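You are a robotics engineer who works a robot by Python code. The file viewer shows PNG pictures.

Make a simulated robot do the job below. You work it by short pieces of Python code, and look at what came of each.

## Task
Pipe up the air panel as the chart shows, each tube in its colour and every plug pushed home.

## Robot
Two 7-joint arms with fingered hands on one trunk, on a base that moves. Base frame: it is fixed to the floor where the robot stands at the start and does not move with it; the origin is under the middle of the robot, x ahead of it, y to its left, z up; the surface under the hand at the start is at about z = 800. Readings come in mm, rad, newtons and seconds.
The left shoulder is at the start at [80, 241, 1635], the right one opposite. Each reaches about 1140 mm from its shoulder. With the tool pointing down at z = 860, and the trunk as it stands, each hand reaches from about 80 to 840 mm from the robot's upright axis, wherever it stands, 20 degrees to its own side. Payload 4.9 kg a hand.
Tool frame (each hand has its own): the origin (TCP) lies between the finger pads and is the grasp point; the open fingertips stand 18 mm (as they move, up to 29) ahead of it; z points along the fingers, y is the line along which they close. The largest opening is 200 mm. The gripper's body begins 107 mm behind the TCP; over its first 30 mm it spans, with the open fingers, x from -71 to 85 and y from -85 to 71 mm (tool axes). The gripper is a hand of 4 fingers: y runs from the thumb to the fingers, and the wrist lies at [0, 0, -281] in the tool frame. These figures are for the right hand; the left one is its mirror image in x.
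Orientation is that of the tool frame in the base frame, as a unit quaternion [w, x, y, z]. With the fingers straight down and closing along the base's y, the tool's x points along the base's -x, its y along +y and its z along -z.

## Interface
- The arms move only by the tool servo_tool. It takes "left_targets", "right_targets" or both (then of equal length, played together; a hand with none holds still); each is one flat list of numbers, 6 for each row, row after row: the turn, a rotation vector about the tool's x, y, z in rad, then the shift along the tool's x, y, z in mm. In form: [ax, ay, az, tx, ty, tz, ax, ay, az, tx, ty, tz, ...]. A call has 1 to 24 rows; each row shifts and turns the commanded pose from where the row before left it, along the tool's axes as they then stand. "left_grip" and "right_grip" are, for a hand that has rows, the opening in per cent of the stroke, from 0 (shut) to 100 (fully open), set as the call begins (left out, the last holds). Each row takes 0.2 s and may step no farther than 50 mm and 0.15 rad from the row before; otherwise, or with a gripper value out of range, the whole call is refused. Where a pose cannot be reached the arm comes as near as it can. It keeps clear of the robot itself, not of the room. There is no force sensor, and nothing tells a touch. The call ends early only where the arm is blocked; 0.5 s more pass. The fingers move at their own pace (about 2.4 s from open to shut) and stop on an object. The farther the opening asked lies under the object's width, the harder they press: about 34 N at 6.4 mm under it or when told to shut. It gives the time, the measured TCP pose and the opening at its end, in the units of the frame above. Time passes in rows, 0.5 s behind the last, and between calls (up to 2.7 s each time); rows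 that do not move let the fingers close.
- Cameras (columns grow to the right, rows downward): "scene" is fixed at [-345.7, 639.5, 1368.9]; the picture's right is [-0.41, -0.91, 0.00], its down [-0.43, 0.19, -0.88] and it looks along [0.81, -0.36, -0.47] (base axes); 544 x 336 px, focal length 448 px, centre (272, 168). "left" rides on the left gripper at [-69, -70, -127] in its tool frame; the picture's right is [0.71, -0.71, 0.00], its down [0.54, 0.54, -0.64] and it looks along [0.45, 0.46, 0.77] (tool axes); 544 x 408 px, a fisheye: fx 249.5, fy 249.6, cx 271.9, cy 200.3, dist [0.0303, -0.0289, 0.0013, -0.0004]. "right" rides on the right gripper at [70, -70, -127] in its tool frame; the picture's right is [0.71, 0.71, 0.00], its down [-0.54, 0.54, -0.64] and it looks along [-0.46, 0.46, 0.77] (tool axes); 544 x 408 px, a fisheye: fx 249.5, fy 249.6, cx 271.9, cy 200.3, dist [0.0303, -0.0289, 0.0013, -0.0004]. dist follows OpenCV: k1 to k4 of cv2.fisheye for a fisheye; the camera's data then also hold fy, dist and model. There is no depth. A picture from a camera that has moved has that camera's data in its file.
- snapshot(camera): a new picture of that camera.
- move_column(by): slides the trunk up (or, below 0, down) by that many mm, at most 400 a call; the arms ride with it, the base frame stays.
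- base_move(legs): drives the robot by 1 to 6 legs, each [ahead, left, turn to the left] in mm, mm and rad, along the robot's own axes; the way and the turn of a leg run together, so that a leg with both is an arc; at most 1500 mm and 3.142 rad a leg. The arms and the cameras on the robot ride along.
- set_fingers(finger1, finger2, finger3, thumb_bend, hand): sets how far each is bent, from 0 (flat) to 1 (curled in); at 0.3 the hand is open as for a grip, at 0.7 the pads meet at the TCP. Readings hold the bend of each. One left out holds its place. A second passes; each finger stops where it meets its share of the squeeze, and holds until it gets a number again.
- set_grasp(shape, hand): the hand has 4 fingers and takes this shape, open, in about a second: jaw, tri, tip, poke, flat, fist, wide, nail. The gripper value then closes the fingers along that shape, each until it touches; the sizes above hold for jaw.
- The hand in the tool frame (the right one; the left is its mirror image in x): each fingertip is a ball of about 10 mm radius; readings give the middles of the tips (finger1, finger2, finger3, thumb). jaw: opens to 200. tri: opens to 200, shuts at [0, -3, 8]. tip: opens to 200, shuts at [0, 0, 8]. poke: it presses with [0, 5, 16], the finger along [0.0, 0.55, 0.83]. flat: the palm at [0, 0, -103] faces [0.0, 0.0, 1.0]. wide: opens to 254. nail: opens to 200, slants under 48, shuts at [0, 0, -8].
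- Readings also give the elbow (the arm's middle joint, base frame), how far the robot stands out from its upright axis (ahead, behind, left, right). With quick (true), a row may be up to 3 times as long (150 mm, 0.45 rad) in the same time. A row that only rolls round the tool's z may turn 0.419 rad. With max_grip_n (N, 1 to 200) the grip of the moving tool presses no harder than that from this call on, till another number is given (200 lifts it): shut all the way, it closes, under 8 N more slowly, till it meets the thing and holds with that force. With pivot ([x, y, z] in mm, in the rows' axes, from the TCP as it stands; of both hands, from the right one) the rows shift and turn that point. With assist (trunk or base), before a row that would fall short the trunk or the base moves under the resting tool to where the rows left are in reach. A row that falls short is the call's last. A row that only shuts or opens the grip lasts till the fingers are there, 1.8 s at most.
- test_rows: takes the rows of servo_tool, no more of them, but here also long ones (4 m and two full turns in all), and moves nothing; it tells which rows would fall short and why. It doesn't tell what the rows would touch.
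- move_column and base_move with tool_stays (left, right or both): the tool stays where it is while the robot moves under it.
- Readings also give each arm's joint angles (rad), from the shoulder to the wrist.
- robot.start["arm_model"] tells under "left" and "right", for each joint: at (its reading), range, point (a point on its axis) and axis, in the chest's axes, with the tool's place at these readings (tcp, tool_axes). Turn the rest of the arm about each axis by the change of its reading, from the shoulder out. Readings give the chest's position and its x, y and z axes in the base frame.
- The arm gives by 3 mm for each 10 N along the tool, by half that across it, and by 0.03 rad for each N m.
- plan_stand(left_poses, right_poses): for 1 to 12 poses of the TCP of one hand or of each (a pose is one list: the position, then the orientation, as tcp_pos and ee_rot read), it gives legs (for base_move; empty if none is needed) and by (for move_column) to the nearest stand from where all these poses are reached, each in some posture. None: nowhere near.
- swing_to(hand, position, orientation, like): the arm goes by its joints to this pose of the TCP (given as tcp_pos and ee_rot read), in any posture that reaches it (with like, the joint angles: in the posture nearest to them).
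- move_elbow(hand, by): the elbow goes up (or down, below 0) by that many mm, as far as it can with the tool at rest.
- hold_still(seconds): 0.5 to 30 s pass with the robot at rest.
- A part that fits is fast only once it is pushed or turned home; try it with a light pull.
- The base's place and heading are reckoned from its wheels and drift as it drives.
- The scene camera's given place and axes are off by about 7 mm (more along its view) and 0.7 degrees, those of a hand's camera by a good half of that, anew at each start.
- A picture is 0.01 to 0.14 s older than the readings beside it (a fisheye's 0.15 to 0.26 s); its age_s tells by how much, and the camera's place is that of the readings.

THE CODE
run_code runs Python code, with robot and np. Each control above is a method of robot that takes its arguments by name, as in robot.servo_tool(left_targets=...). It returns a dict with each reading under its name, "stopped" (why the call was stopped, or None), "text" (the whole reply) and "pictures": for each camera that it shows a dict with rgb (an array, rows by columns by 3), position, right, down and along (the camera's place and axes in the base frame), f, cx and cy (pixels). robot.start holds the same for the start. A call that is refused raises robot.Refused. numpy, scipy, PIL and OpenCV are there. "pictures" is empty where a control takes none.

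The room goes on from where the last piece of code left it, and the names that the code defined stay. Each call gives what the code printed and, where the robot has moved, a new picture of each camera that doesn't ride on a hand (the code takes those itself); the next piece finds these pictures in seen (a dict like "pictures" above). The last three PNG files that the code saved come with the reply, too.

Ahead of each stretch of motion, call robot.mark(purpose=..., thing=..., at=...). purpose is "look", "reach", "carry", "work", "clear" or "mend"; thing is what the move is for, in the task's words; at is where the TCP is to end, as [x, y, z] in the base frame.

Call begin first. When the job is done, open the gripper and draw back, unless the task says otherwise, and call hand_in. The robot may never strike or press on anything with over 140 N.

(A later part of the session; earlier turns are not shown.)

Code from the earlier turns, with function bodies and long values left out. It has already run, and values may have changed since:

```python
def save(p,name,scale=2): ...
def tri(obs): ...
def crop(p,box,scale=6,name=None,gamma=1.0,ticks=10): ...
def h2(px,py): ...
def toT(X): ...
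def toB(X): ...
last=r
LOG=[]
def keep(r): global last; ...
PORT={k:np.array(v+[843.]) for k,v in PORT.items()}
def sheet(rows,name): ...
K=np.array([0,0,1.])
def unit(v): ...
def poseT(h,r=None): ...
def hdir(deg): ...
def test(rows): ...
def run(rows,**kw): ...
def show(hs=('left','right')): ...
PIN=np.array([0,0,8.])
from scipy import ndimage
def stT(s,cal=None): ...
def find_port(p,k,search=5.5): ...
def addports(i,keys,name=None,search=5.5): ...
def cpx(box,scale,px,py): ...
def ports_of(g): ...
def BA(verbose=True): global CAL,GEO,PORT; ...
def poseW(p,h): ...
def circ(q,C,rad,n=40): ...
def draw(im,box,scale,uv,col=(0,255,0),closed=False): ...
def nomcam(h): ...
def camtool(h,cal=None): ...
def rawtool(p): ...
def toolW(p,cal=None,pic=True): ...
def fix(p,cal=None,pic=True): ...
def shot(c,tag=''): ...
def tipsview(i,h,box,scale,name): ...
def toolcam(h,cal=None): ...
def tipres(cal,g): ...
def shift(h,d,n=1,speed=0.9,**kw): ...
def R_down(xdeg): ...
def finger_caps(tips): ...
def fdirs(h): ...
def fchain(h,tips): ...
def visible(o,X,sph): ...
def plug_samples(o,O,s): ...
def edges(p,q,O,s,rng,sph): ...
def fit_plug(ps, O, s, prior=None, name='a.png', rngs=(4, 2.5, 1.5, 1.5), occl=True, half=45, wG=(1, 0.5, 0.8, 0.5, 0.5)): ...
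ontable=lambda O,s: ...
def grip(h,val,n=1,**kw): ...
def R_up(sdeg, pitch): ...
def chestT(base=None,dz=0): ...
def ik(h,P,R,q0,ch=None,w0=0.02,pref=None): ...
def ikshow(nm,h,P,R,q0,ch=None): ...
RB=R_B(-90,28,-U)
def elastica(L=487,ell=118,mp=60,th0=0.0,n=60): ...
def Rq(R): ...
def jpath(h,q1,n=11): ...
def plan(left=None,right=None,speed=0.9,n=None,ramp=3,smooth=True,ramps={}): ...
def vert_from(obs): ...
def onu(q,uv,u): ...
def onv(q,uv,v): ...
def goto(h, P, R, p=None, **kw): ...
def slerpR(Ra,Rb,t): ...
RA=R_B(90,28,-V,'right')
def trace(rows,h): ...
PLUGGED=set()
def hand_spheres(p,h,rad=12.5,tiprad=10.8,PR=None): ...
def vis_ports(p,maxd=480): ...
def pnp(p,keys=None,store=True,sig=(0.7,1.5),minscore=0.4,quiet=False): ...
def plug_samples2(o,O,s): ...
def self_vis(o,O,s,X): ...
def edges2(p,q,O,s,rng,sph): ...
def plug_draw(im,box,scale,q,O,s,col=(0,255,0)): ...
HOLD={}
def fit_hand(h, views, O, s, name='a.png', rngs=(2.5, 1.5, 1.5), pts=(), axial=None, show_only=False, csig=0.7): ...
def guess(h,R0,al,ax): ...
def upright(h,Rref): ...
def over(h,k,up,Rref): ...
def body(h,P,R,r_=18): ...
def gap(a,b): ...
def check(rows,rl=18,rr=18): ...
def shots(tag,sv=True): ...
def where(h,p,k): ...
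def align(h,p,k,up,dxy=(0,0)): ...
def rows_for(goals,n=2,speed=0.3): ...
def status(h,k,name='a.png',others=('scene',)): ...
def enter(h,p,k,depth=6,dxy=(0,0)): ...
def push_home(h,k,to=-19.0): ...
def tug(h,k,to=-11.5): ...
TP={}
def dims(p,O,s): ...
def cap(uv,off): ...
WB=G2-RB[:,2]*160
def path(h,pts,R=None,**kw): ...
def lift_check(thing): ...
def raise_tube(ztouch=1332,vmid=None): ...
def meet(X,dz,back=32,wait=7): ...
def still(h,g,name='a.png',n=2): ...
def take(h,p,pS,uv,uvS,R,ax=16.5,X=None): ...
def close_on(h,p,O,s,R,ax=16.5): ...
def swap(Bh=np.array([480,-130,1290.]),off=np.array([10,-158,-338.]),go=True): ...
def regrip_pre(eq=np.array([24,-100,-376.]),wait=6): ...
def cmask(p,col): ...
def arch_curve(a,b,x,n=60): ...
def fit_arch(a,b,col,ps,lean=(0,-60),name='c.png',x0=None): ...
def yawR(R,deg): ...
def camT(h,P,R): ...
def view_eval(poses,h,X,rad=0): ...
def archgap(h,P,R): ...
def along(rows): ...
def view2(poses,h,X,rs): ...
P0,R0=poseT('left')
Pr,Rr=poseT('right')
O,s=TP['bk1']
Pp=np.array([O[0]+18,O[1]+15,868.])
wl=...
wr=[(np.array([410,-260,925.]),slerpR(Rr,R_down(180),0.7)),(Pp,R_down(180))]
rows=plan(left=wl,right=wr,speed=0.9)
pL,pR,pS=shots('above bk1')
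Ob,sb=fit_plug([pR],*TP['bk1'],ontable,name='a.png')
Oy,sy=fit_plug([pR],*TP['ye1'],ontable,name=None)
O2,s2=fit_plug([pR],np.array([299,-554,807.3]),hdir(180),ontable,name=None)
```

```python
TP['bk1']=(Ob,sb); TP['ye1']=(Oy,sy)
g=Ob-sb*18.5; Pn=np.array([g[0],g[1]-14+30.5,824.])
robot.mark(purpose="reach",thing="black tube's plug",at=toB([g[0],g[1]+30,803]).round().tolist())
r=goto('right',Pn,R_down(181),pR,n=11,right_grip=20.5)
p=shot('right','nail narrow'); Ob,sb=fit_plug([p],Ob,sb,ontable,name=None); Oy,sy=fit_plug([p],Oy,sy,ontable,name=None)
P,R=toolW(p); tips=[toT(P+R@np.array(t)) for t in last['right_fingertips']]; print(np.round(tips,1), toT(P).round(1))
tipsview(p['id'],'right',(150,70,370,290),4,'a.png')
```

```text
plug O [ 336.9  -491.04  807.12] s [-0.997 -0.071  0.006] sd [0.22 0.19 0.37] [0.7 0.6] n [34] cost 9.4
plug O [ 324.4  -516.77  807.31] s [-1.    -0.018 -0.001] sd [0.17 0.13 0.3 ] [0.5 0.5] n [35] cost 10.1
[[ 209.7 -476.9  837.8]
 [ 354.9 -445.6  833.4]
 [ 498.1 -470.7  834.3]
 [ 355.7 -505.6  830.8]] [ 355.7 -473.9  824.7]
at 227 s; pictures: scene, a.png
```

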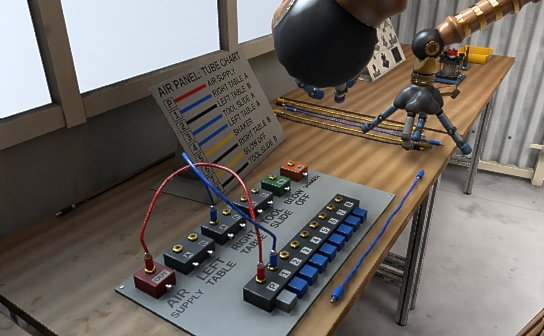

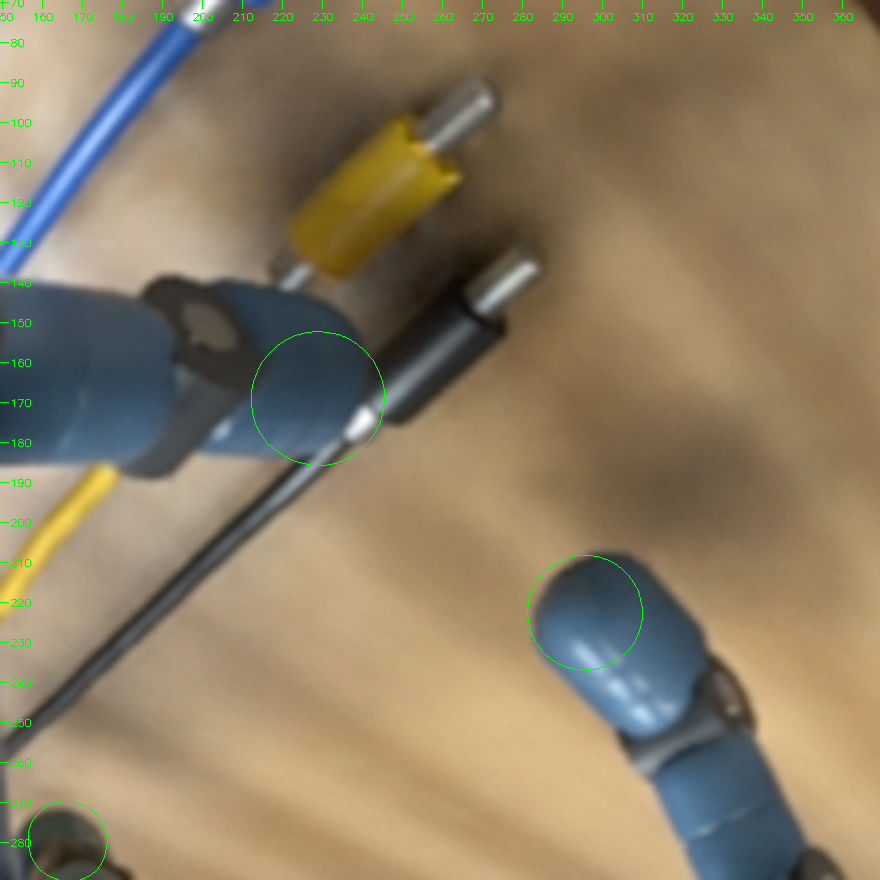

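```python
P0,R0=poseT('right'); dz=toT(P)[2]-P0[2]
pts=[P0*[1,1,0]+[0,dv,z-dz] for dv,z in ((1.2,817),(1.5,811),(2,808.5),(6,807.3),(11,806),(16,804.8),(21,803.8),(23,803.3))]
r=path('right',pts)
p=shot('right','nail down'); O1,s1=fit_plug([p],Ob+[0,21,0],unit(sb+[0,0.15,0]),ontable,name='b.png',rngs=(6,4,2.5,1.5))
P,R=toolW(p); print(np.round([toT(P+R@np.array(t)) for t in last['right_fingertips']],1), toT(P).round(1))
tipsview(p['id'],'right',(150,70,370,290),4,'a.png')
```

```text
plug O [ 338.77 -471.29  807.3 ] s [-0.981  0.194 -0.001] sd [0.37 0.31 0.3 ] [1.6 0.8] n [11] cost 6.5
[[ 210.3 -452.6  825.1]
 [ 356.3 -421.   819.4]
 [ 500.3 -448.3  823.6]
 [ 356.4 -479.1  822.4]] [ 356.3 -450.8  812.3]
at 230 s; pictures: scene, b.png, a.png
```

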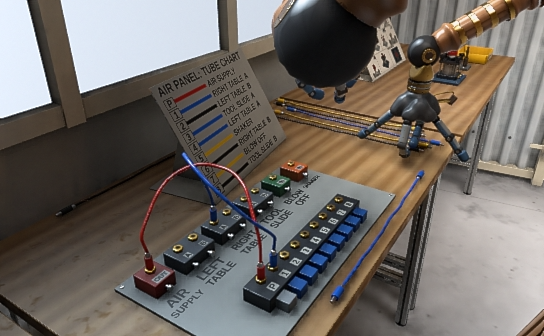

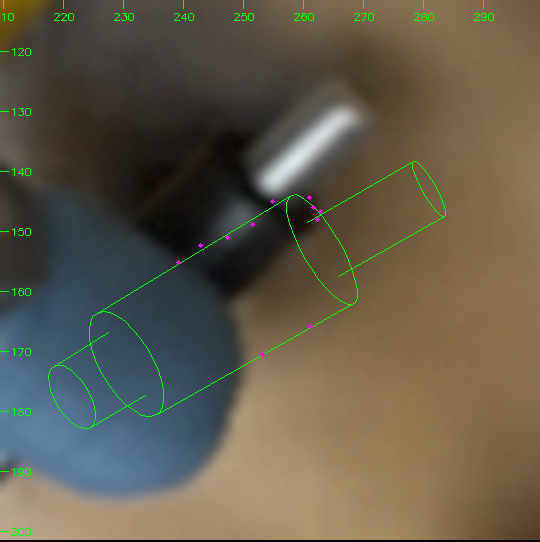

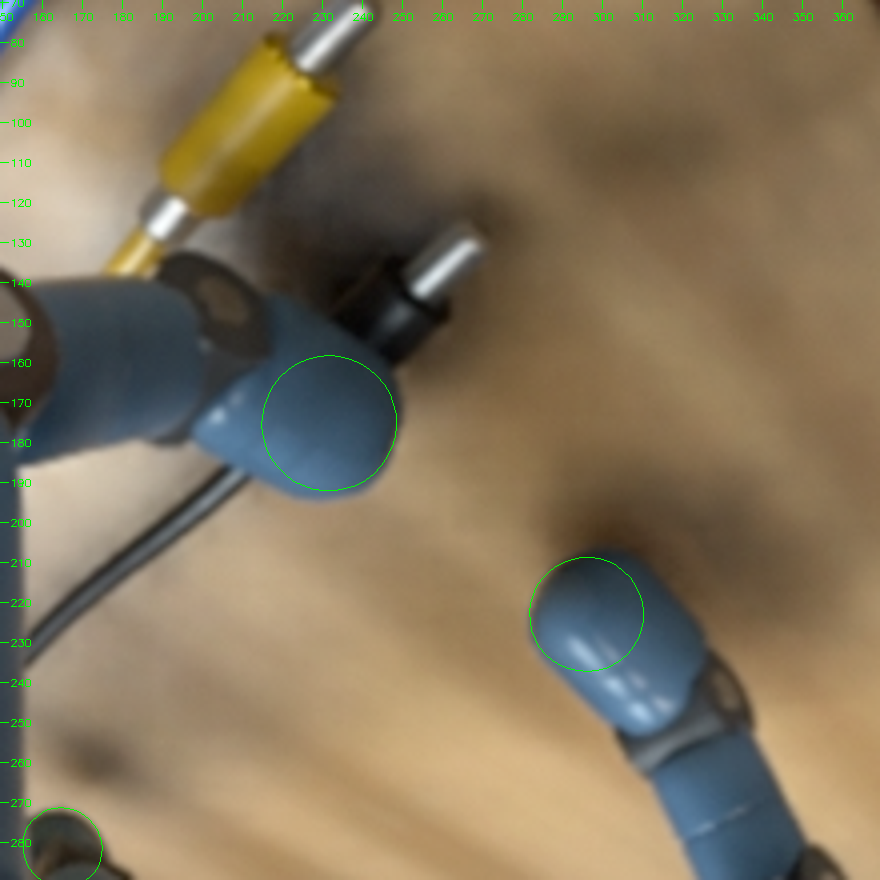

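```python
robot.mark(purpose="mend",thing="black tube's plug",at=toB([356,-463,820]).round().tolist())
P0,R0=poseT('right')
r=run({'right':np.array([np.r_[0,0,0,R0.T@np.array(d,float)] for d in ([0,0,9],[0,-2,8],[0,-10,1])])})
p=shot('right','nail up'); O1,s1=fit_plug([p],np.array([337.5,-478,807.3]),hdir(180),ontable,name='b.png',rngs=(5,3,2,1.5)); Oy,sy=fit_plug([p],Oy,sy,ontable,name=None)
P,R=toolW(p); print(np.round([toT(P+R@np.array(t)) for t in last['right_fingertips']],1), toT(P).round(1))
tipsview(p['id'],'right',(150,70,370,290),4,'a.png')
```

```text
plug O [ 336.7  -478.78  807.3 ] s [-1.    -0.029 -0.   ] sd [14.83  0.41  0.3 ] [1.  0.6] n [8] cost 0.1
plug O [ 325.43 -515.91  807.34] s [-0.999 -0.041 -0.001] sd [0.17 0.11 0.3 ] [0.5 0.5] n [36] cost 7.2
[[ 210.6 -465.3  833.3]
 [ 356.4 -432.9  827.7]
 [ 500.6 -459.5  831. ]
 [ 356.8 -498.1  824.5]] [ 356.6 -462.5  820.1]
at 231 s; pictures: scene, b.png, a.png
```

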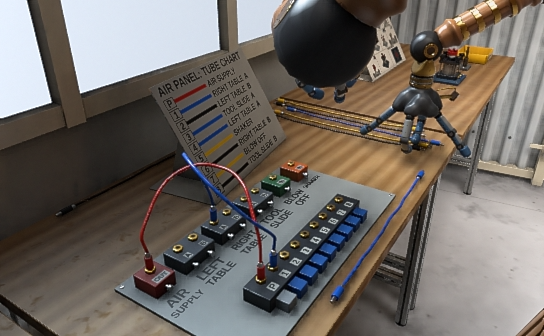

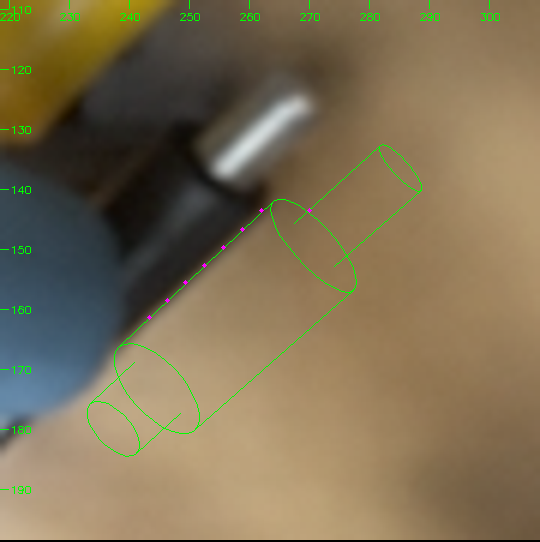

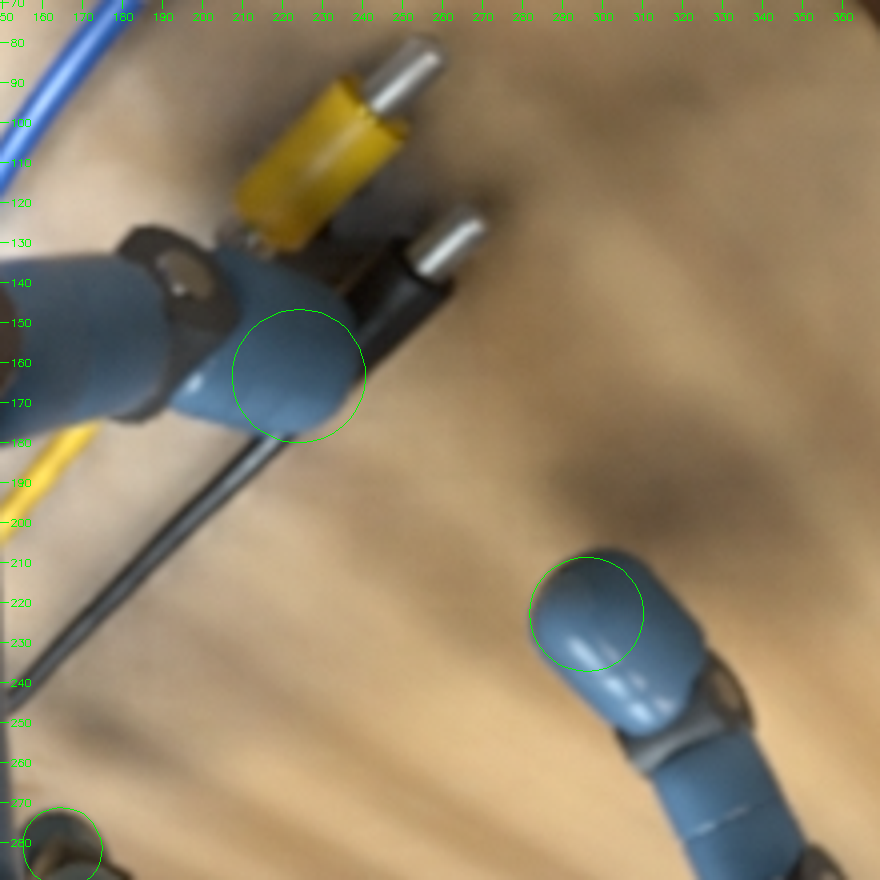

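```python
O1,s1=fit_plug([p],np.array([337,-491,807.3]),hdir(183),ontable,name=None,rngs=(3,2,1.5))
g=O1-s1*17.5
robot.mark(purpose="reach",thing="black tube's plug",at=toB([g[0],g[1],807]).round().tolist())
r=goto('right',np.array([g[0],g[1]+1,820.]),R_down(182),p,n=4,speed=0.3,right_grip=6.5)
p=shot('right','nail centred'); P,R=toolW(p); print(np.round([toT(P+R@np.array(t)) for t in last['right_fingertips']],1), toT(P).round(1),g.round(1),last['right_gripper_width'])
tipsview(p['id'],'right',(150,70,370,290),4,'a.png')
```

```text
plug O [ 337.28 -492.2   807.18] s [-0.999 -0.041  0.004] sd [0.21 0.14 0.33] [0.7 0.6] n [28] cost 6.8
[[ 210.  -494.4  830.9]
 [ 352.3 -473.3  829. ]
 [ 499.3 -485.4  835.6]
 [ 353.7 -505.5  829.4]] [ 353.4 -490.1  821.6] [ 354.8 -491.5  807.1] 12.4
at 232 s; pictures: scene, a.png
```

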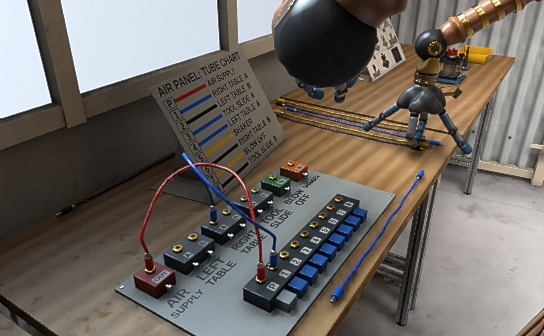

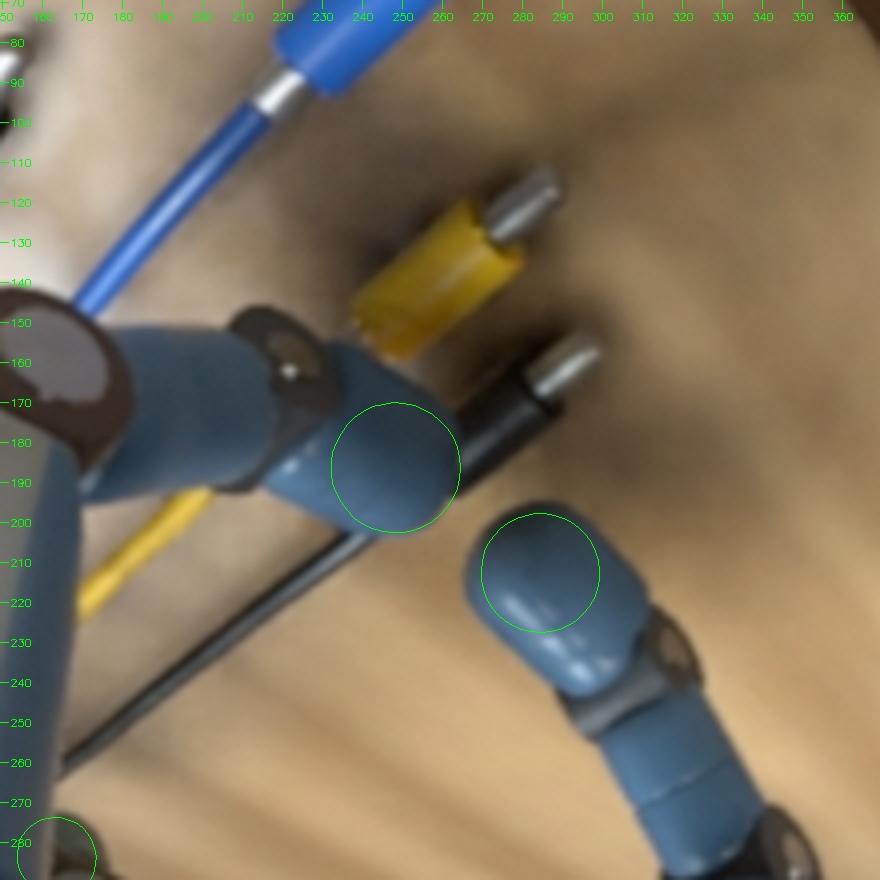

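```python
P0,R0=poseT('right'); dz=toT(P)[2]-P0[2]
pts=[P0*[1,1,0]+[du,0,z-dz] for du,z in ((3,816),(3.5,811),(3.5,807))]
r=path('right',pts); r=grip('right',0,max_grip_n=5)
p=shot('right','nail shut'); P,R=toolW(p); print(np.round([toT(P+R@np.array(t)) for t in last['right_fingertips']],1), toT(P).round(1),last['right_gripper_width'])
tipsview(p['id'],'right',(150,70,370,290),4,'a.png')
```

```text
[[ 223.4 -494.8  807.8]
 [ 357.1 -475.9  813.8]
 [ 495.7 -484.3  813.6]
 [ 358.3 -503.5  813.4]] [ 357.6 -489.6  805.5] 8.3
at 234 s; pictures: scene, a.png
```

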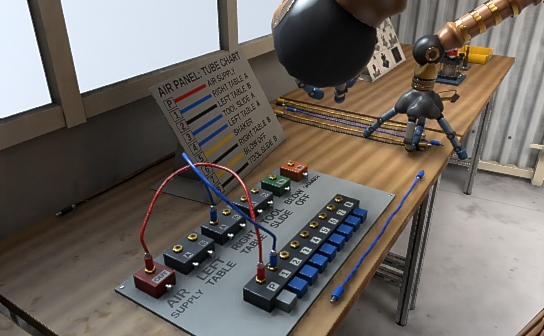

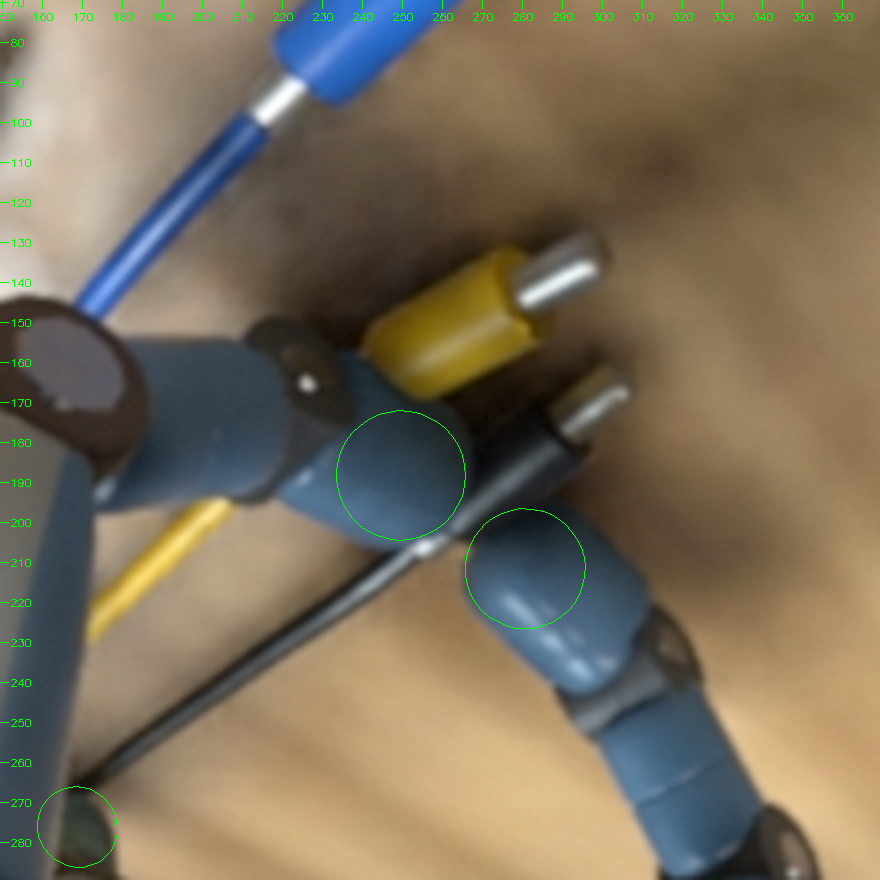

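```python
w=lift_check("black tube for port 2")
```

```text
width 7.8 [[130.4, 0.2, -0.5], [-0.3, 13.1, -8.3], [-129.0, 0.0, -1.4], [0.2, -14.0, -7.5]]
at 236 s; pictures: scene, a.png
```

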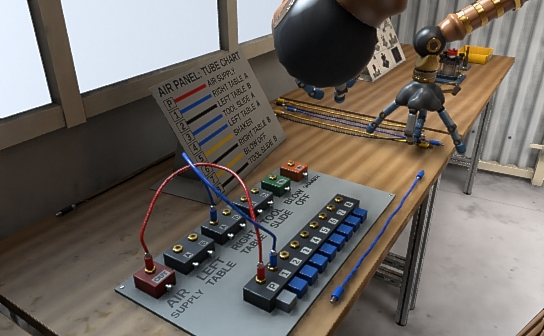

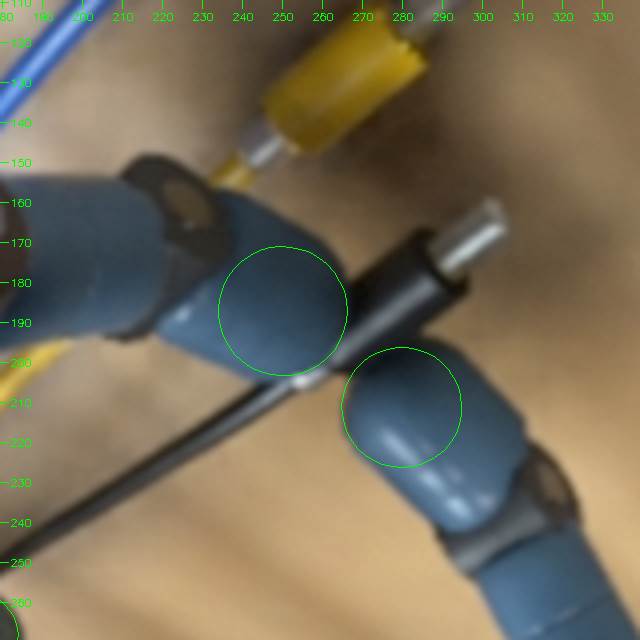

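```python
r=raise_tube(1315); print(last['right_gripper_width'],last['right_fingertips'])
pL,pR,pS=shots('lifted bk1'); show()
```

```text
6.8 [[127.2, -0.2, -0.2], [-0.3, 13.1, -8.3], [-128.0, 0.3, -0.3], [0.2, -14.0, -7.5]]
left [ 486.6 -201.8 1046.6] z [-0.003 -0.467 -0.884] x [ 0.704  0.627 -0.333] q [0.51, 0.599, -1.504, 1.71, 0.838, -1.293, 0.281] elb [ 269.  287. 1268.] [0.61, 0.61, 0.6, 0.6] [[-34.7, -0.1, 8.3], [0.5, 32.8, 8.4], [33.8, 0.1, 8.3], [0.3, -34.3, 7.9]]
right [ 479.3 -295.5 1315. ] z [-0.092  0.974 -0.209] x [-0.012  0.209  0.978] q [1.511, 0.775, -1.48, 1.78, 2.147, -1.559, 0.223] elb [  90. -599. 1318.] [0.18, 0.74, 0.17, 0.63] [[127.2, -0.2, -0.2], [-0.3, 13.1, -8.3], [-128.0, 0.3, -0.3], [0.2, -14.0, -7.5]]
t 240.7 base [-49.8 -48.4] 0.0108 chest z 1635.2
at 241 s; pictures: scene, left.png, right.png, scene.png
```

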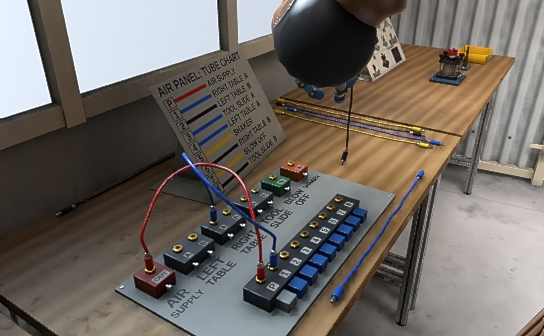

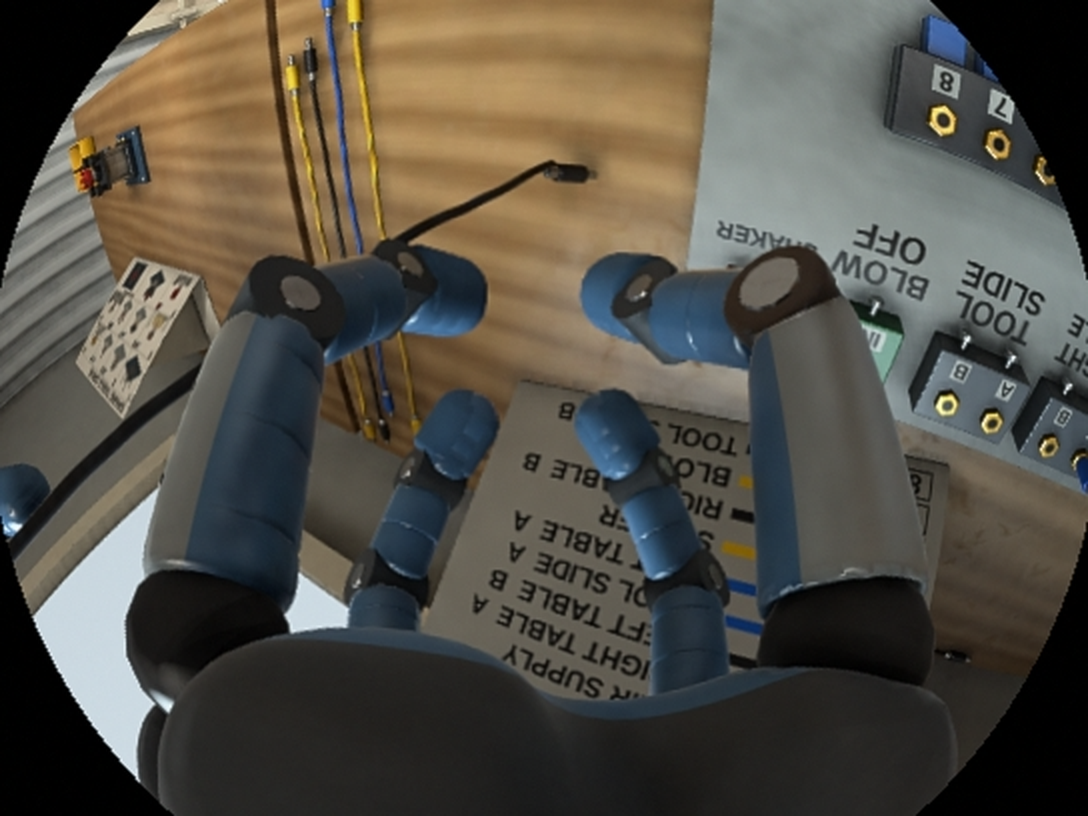

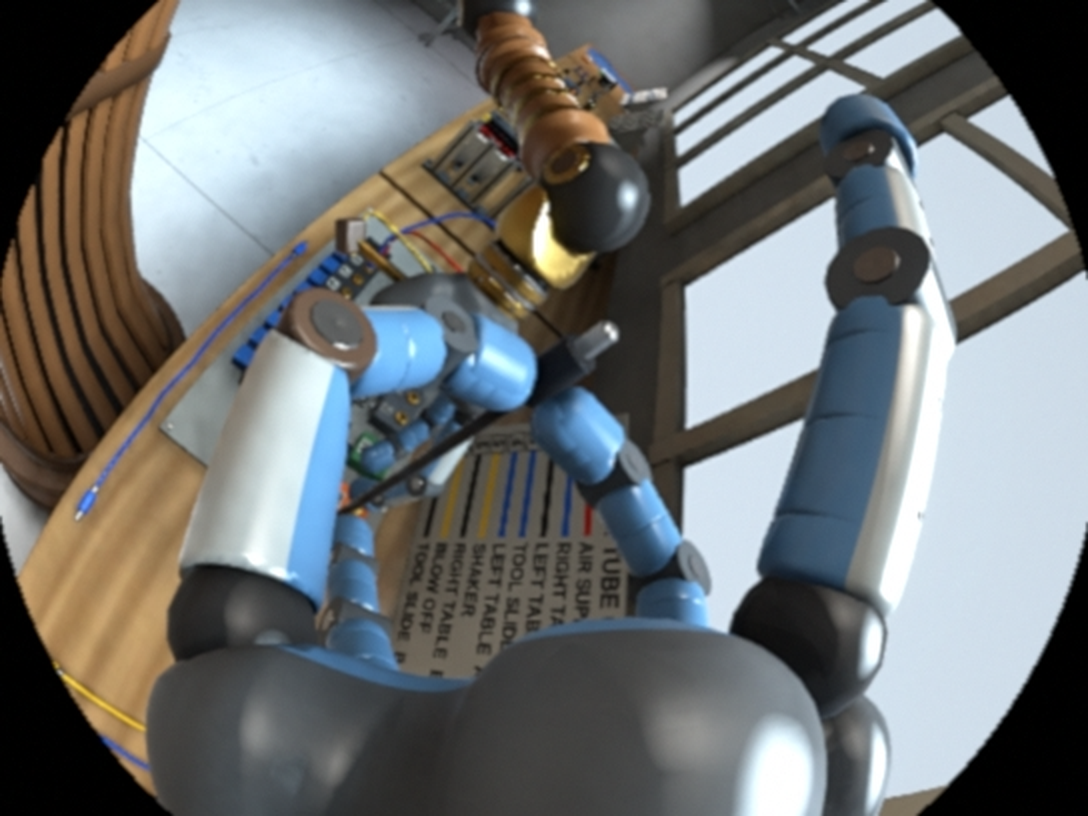

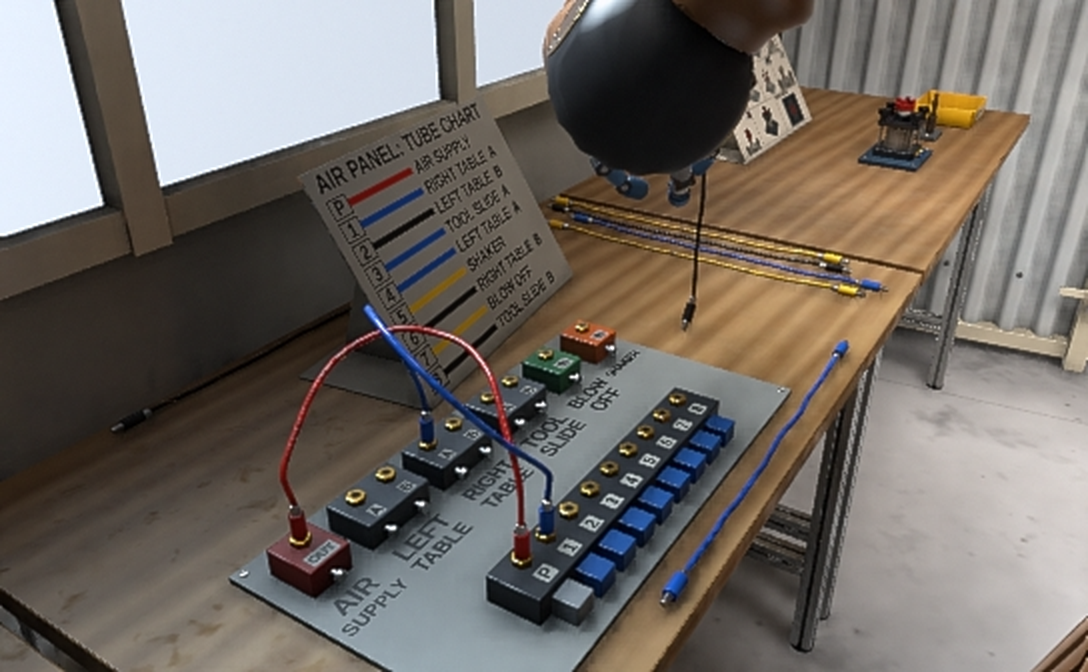

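```python
X,e=tri([(fix(pL),h2(570,173)),(fix(pS),h2(689,314))]); X=toT(X); print(X.round(1),e)
Xf,e=tri([(fix(pL),h2(548,168)),(fix(pS),h2(693,298))]); print(toT(Xf).round(1),e)
Xt,e=tri([(fix(pL),h2(597,175)),(fix(pS),h2(684,330))]); print(toT(Xt).round(1),e)
sheet([[crop(pL,(250,60,320,110),8),crop(pS,(320,130,370,180),8)]],'a.png')
```

```text
[ 482.7 -294.5  822.1] [array([0.3, 1. ]), array([0.5, 0.1])]
[ 477.8 -299.6  844.9] [array([1., 3.]), array([1.7, 0.2])]
[ 484.5 -281.4  803.2] [array([-0.1, -0.3]), array([-0.1, -0. ])]
at 241 s; pictures: a.png
```

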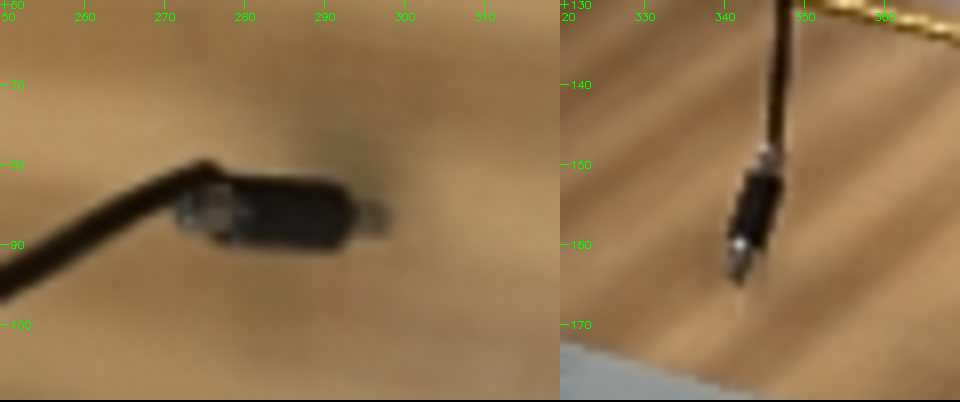

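```python
g=meet(np.array([480,-302,817.]),75,wait=3)
pL,pS=still('left',g)
```

```text
at 247 s; pictures: scene, a.png
```

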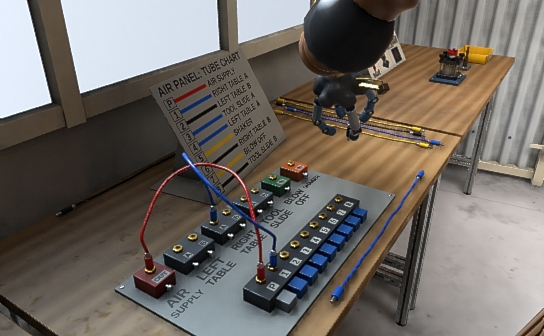

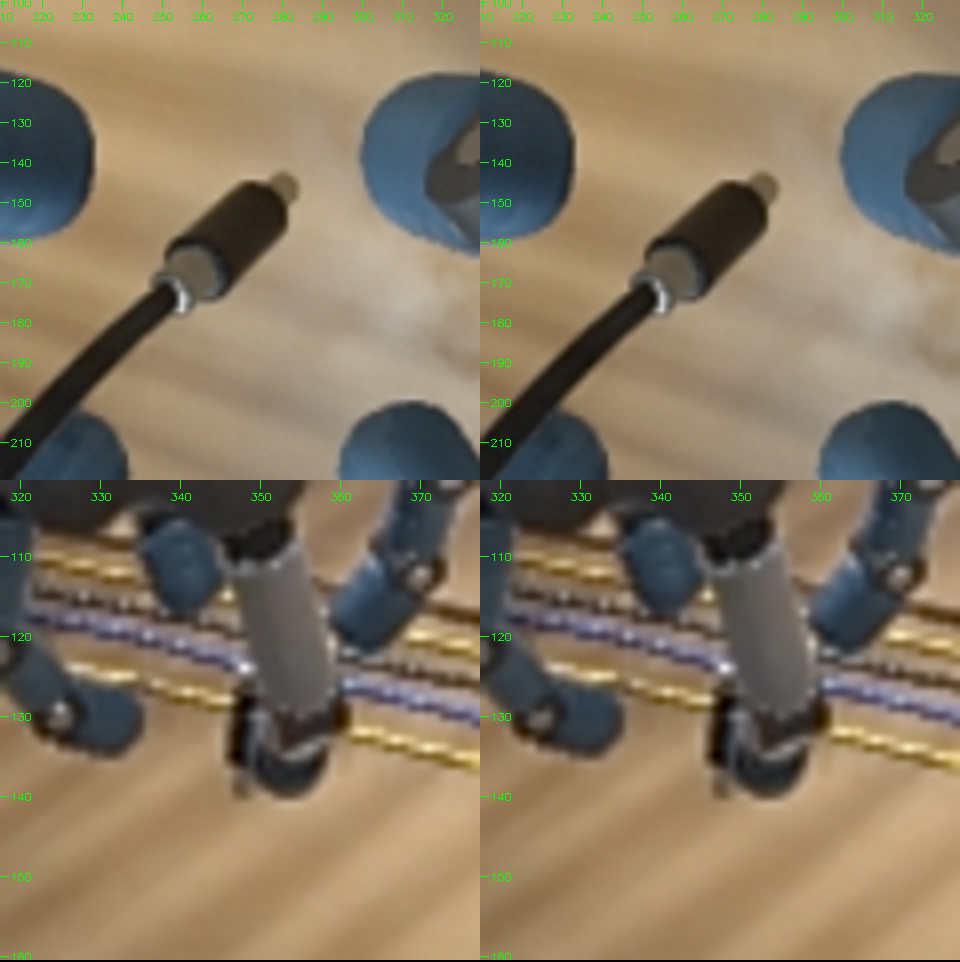

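```python
O,s=take('left',pL,pS,(266.5,159),(348.3,131),RB)
```

```text
tri [ 479.7 -299.9  895.8] [array([-0.1,  1.1]), array([0.3, 0.2])]
plug O [ 479.1  -299.79  883.28] s [ 0.04  -0.039 -0.998] sd [0.4  0.35 0.64] [1.  0.6] n [33, 23] cost 4.6
at 247 s; pictures: a.png
```

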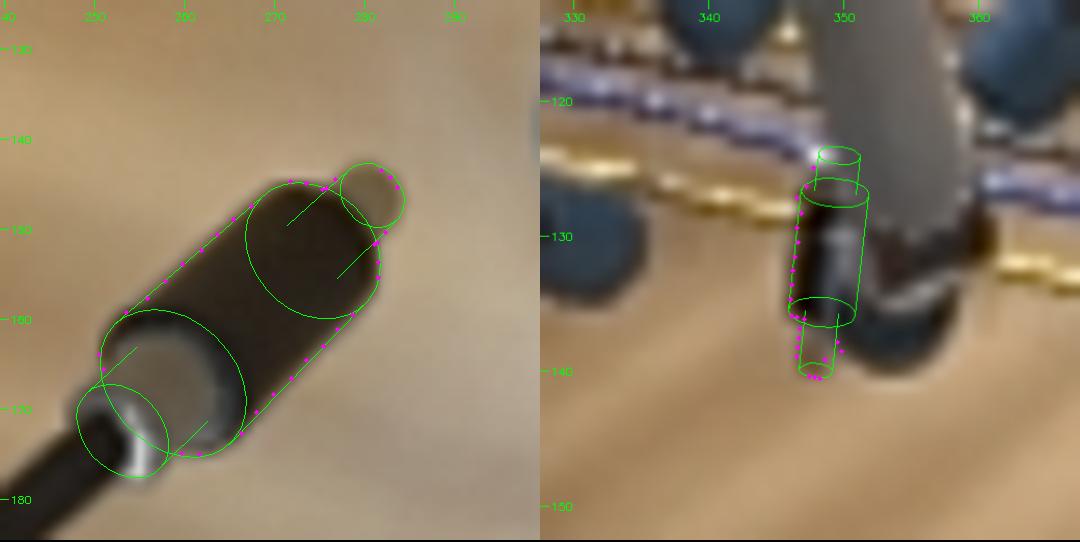

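```python
p=close_on('left',pL,O,s,RB)
rows,PA1=swap()
```

```text
left width 8.6 [[-13.5, 0.5, 8.3], [1.2, 13.2, 8.4], [12.0, 0.3, 8.1], [0.8, -13.2, 7.2]]
left O [-0.35 -4.35 24.79] s [ 0.053 -0.255  0.965] tilt 15.1 tip [ 0.34 -7.67 37.34] sd tip [0.52 0.56 0.78] sd ang [0.7 0.9] axial 17.3 off [ 0.5 -0.1 -0. ] n [29]
dist [476, 444, 410, 374, 324, 284, 283, 310, 328, 355, 373] gap [156, 194, 232, 240, 212, 196, 188, 208, 208, 214, 216]
21 rows; every row is in reach
left fingertips at the last pose, as now bent (base frame): [[475.0, 133.0, 1288.0], [490.0, 145.0, 1287.0], [481.0, 157.0, 1279.0], [466.0, 148.0, 1280.0]]
right fingertips at the last pose, as now bent (base frame): [[536.0, -94.0, 911.0], [559.0, 20.0, 965.0], [603.0, 137.0, 997.0], [584.0, 16.0, 957.0]]
at 250 s; pictures: scene, b.png
```

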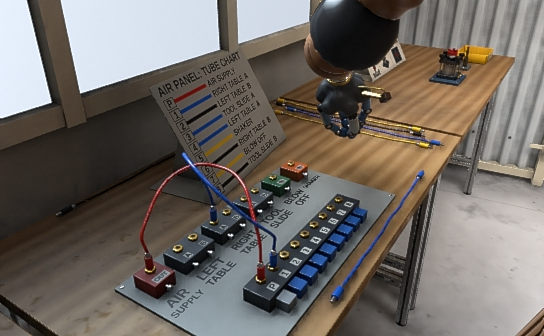

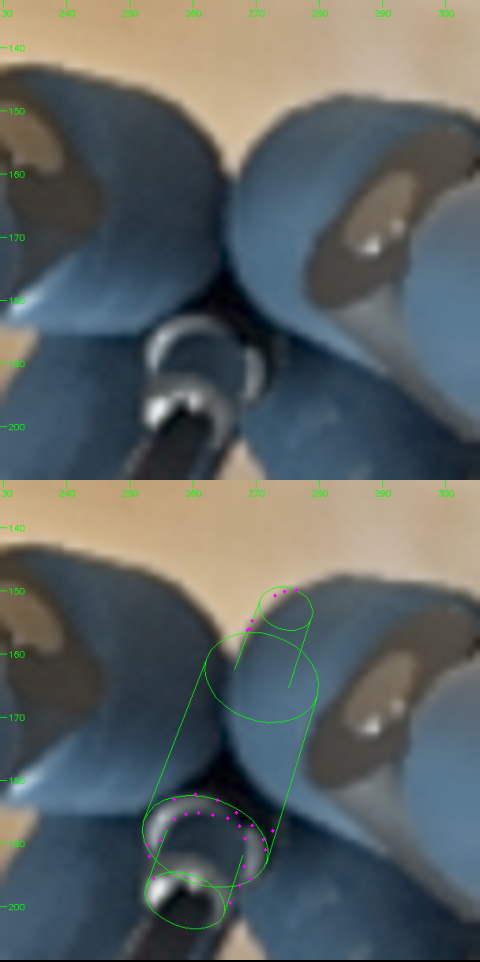

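```python
HOLD['left']=(np.array([2.0,-2.0,24.0]),unit([0.12,-0.16,0.98]))
robot.mark(purpose="carry",thing="black tube for port 2",at=toB([480,-130,1290]).round().tolist())
r=run(rows)
g=regrip_pre(np.array([36,-97,-378.]),wait=4)
pR,pS=still('right',g); save(shot('left','pre'),'left.png')
```

```text
at 264 s; pictures: scene, a.png, left.png
```

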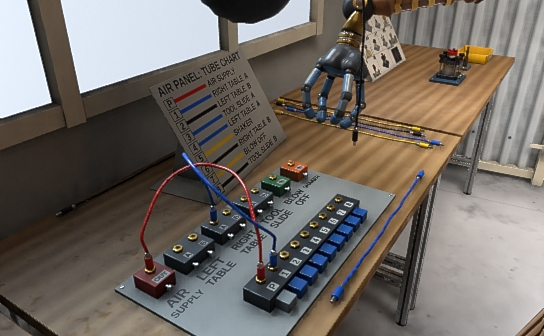

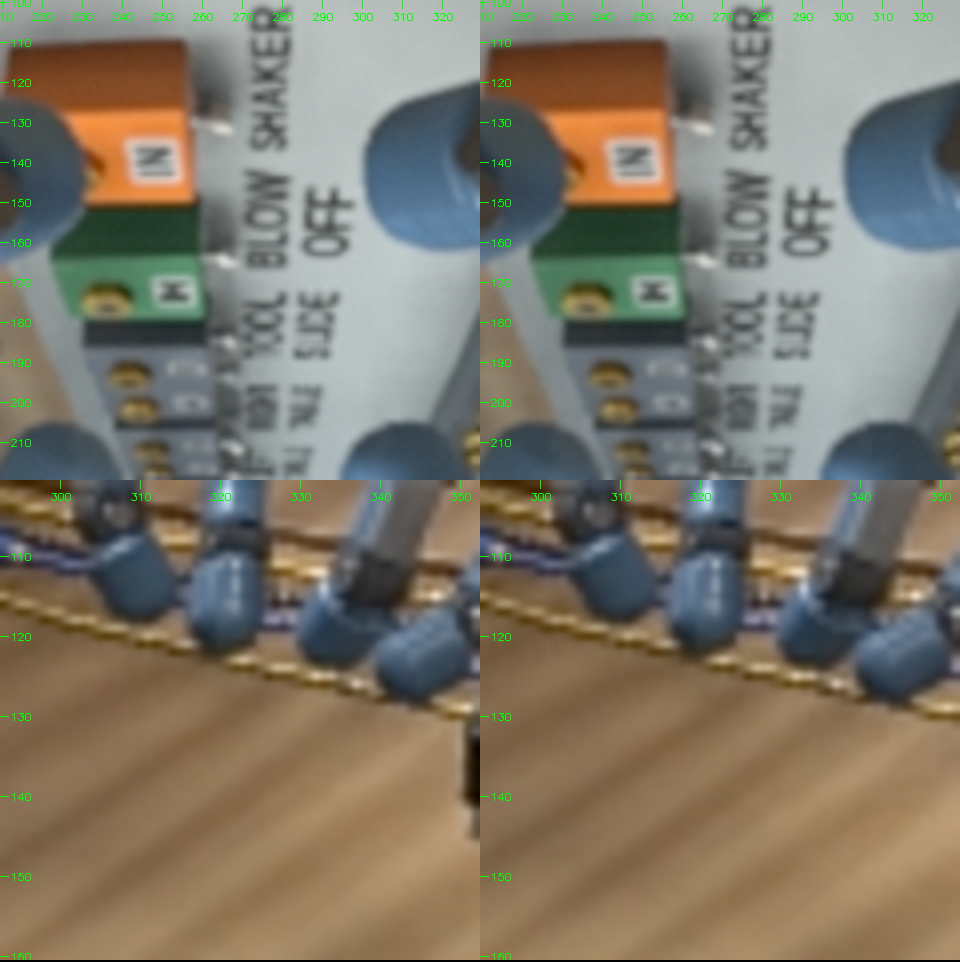

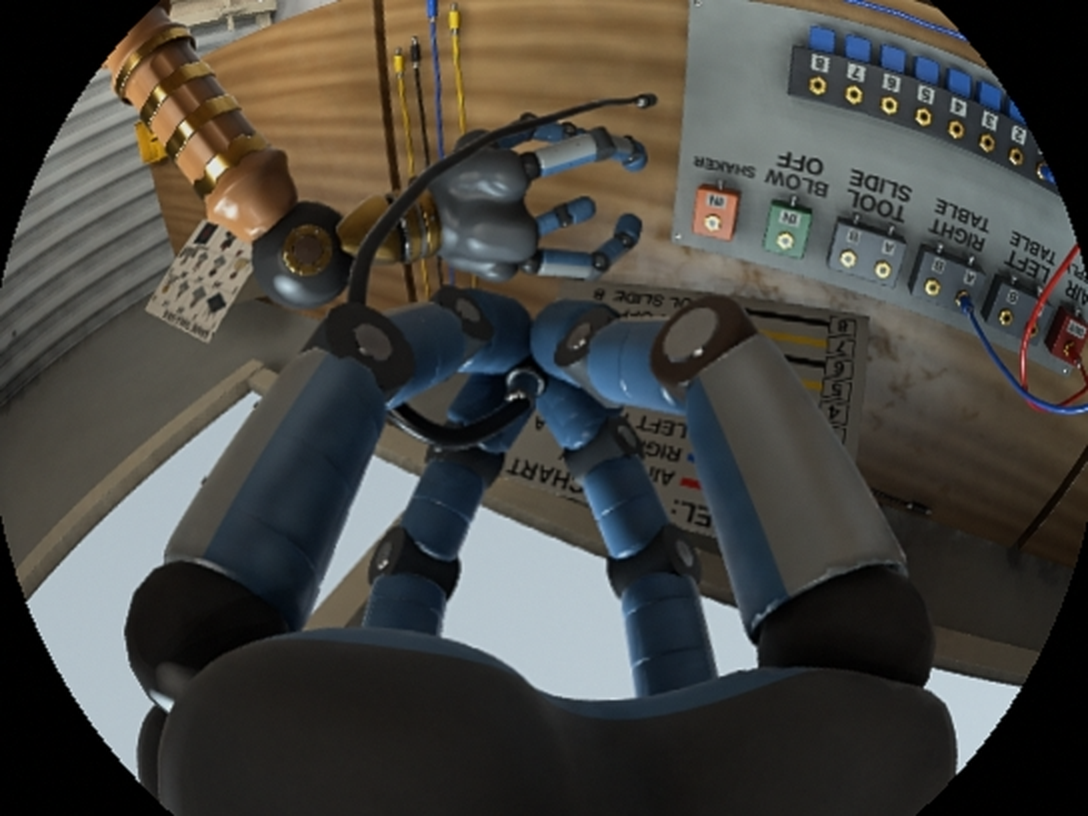

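```python
pL,pR,pS=shots('pre2',sv=False); save(pR,'right.png')
sheet([[crop(pL,(300,30,345,75),10),crop(pS,(335,115,380,160),10)]],'a.png'); show()
```

```text
left [ 479.8 -129.  1292.2] z [-0.004 -0.471 -0.882] x [ 0.709  0.621 -0.334] q [0.541, 0.817, -1.264, 2.108, 1.119, -1.67, 0.517] elb [ 334.  335. 1336.] [0.69, 0.69, 0.69, 0.68] [[-14.2, 1.0, 8.4], [1.2, 13.2, 8.4], [12.0, 0.3, 8.1], [-0.1, -12.2, 7.0]]
right [ 515.5 -244.7  949.8] z [ 0.002  0.472 -0.881] x [-0.705 -0.624 -0.336] q [1.281, 0.773, -1.887, 1.616, 1.196, -1.145, -1.939] elb [ 156. -564. 1306.] [0.56, 0.56, 0.56, 0.56] [[44.1, -0.5, 7.9], [0.2, 43.7, 8.0], [-43.6, -0.3, 7.8], [0.2, -44.4, 8.3]]
t 263.4 base [-49.8 -48.4] 0.0108 chest z 1634.9
at 266 s; pictures: right.png, a.png
```

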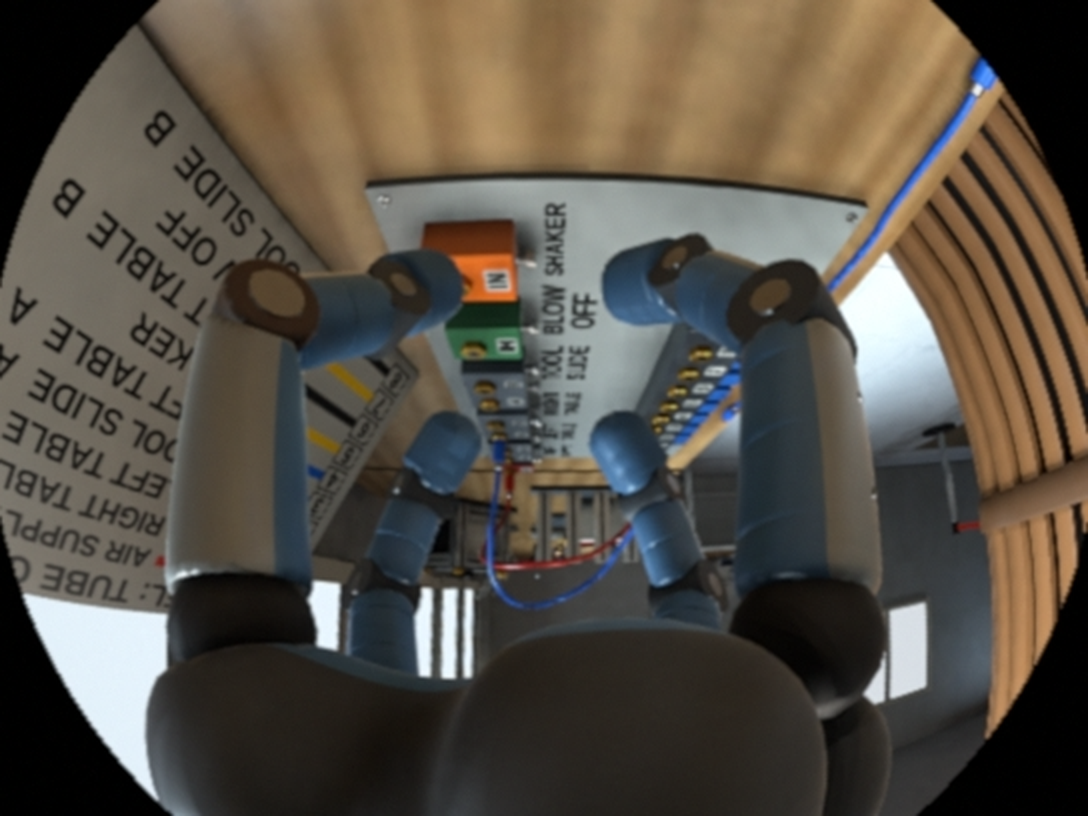

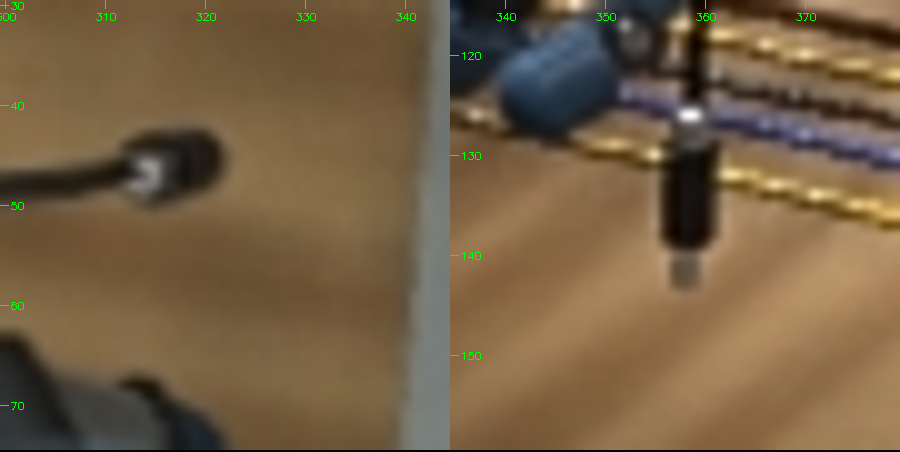

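```python
def blob(p,c,half=18,thr=50,er=3):
    a=np.asarray(p['rgb']).astype(float); x0,y0=int(c[0])-half,int(c[1])-half; w=a[max(y0,0):y0+2*half,max(x0,0):x0+2*half]
    m=ndimage.binary_opening(w.max(-1)<thr,np.ones((er,er))); lab,n=ndimage.label(m)
    if not n: return None
    cs=np.array(ndimage.center_of_mass(m,lab,range(1,n+1)))[:,::-1]+[max(x0,0),max(y0,0)]; ar=ndimage.sum(m,lab,range(1,n+1))
    return cs[np.argmin(np.linalg.norm(cs-c,axis=1)-0.3*np.sqrt(ar))]
XS=[]
for i in range(6):
    keep(robot.hold_still(seconds=0.5)); a=shot('left','sway'); b=shot('scene','sway')
    ua=blob(a,(320,48),14,55,4); ub=blob(b,(357,135),10,40,4)
    if ua is not None and ub is not None:
        X,e=tri([(fix(a),ua),(fix(b),ub)]); XS.append(toT(X)); print(ua.round(1),ub.round(1),toT(X).round(1),e)
print(np.mean(XS,0))
```

```text
[321.5  48. ] [353.5 135.5] [ 427.6 -213.8  928. ] [array([0.4, 1. ]), array([0.9, 0. ])]
[321.5  48. ] [353.5 137.5] [ 428.  -215.8  921.9] [array([0.3, 0.9]), array([0.8, 0. ])]
[319.5  46.5] [357.5 134.5] [ 422.3 -218.3  930.3] [array([-0.1, -0.4]), array([-0.3, -0. ])]
[321.  48.] [354.5 135. ] [ 426.6 -214.9  929.2] [array([0.2, 0.5]), array([0.4, 0. ])]
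[320.5  46.5] [357.5 134.5] [ 421.8 -216.1  931.3] [array([-0.2, -0.5]), array([-0.4, -0. ])]
[ 425.26992863 -215.78162304  928.12689384]
at 269 s; pictures: scene
```

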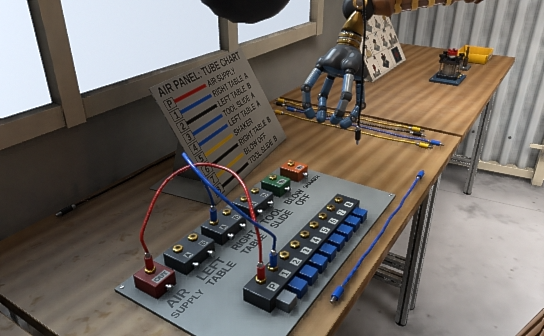

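```python
g=np.array([425,-216,931.]); pre=g-RA[:,2]*32-RA@PIN
robot.mark(purpose="reach",thing="the black tube's second plug",at=toB(g-RA@PIN).round().tolist())
r=run(plan(right=[(np.array([495,-275,960.]),RA),(np.array([445,-278,968.]),RA),(pre,RA)],speed=0.5))
keep(robot.hold_still(seconds=1.5))
pR,pS=still('right',g)
```

```text
at 274 s; pictures: scene, a.png
```

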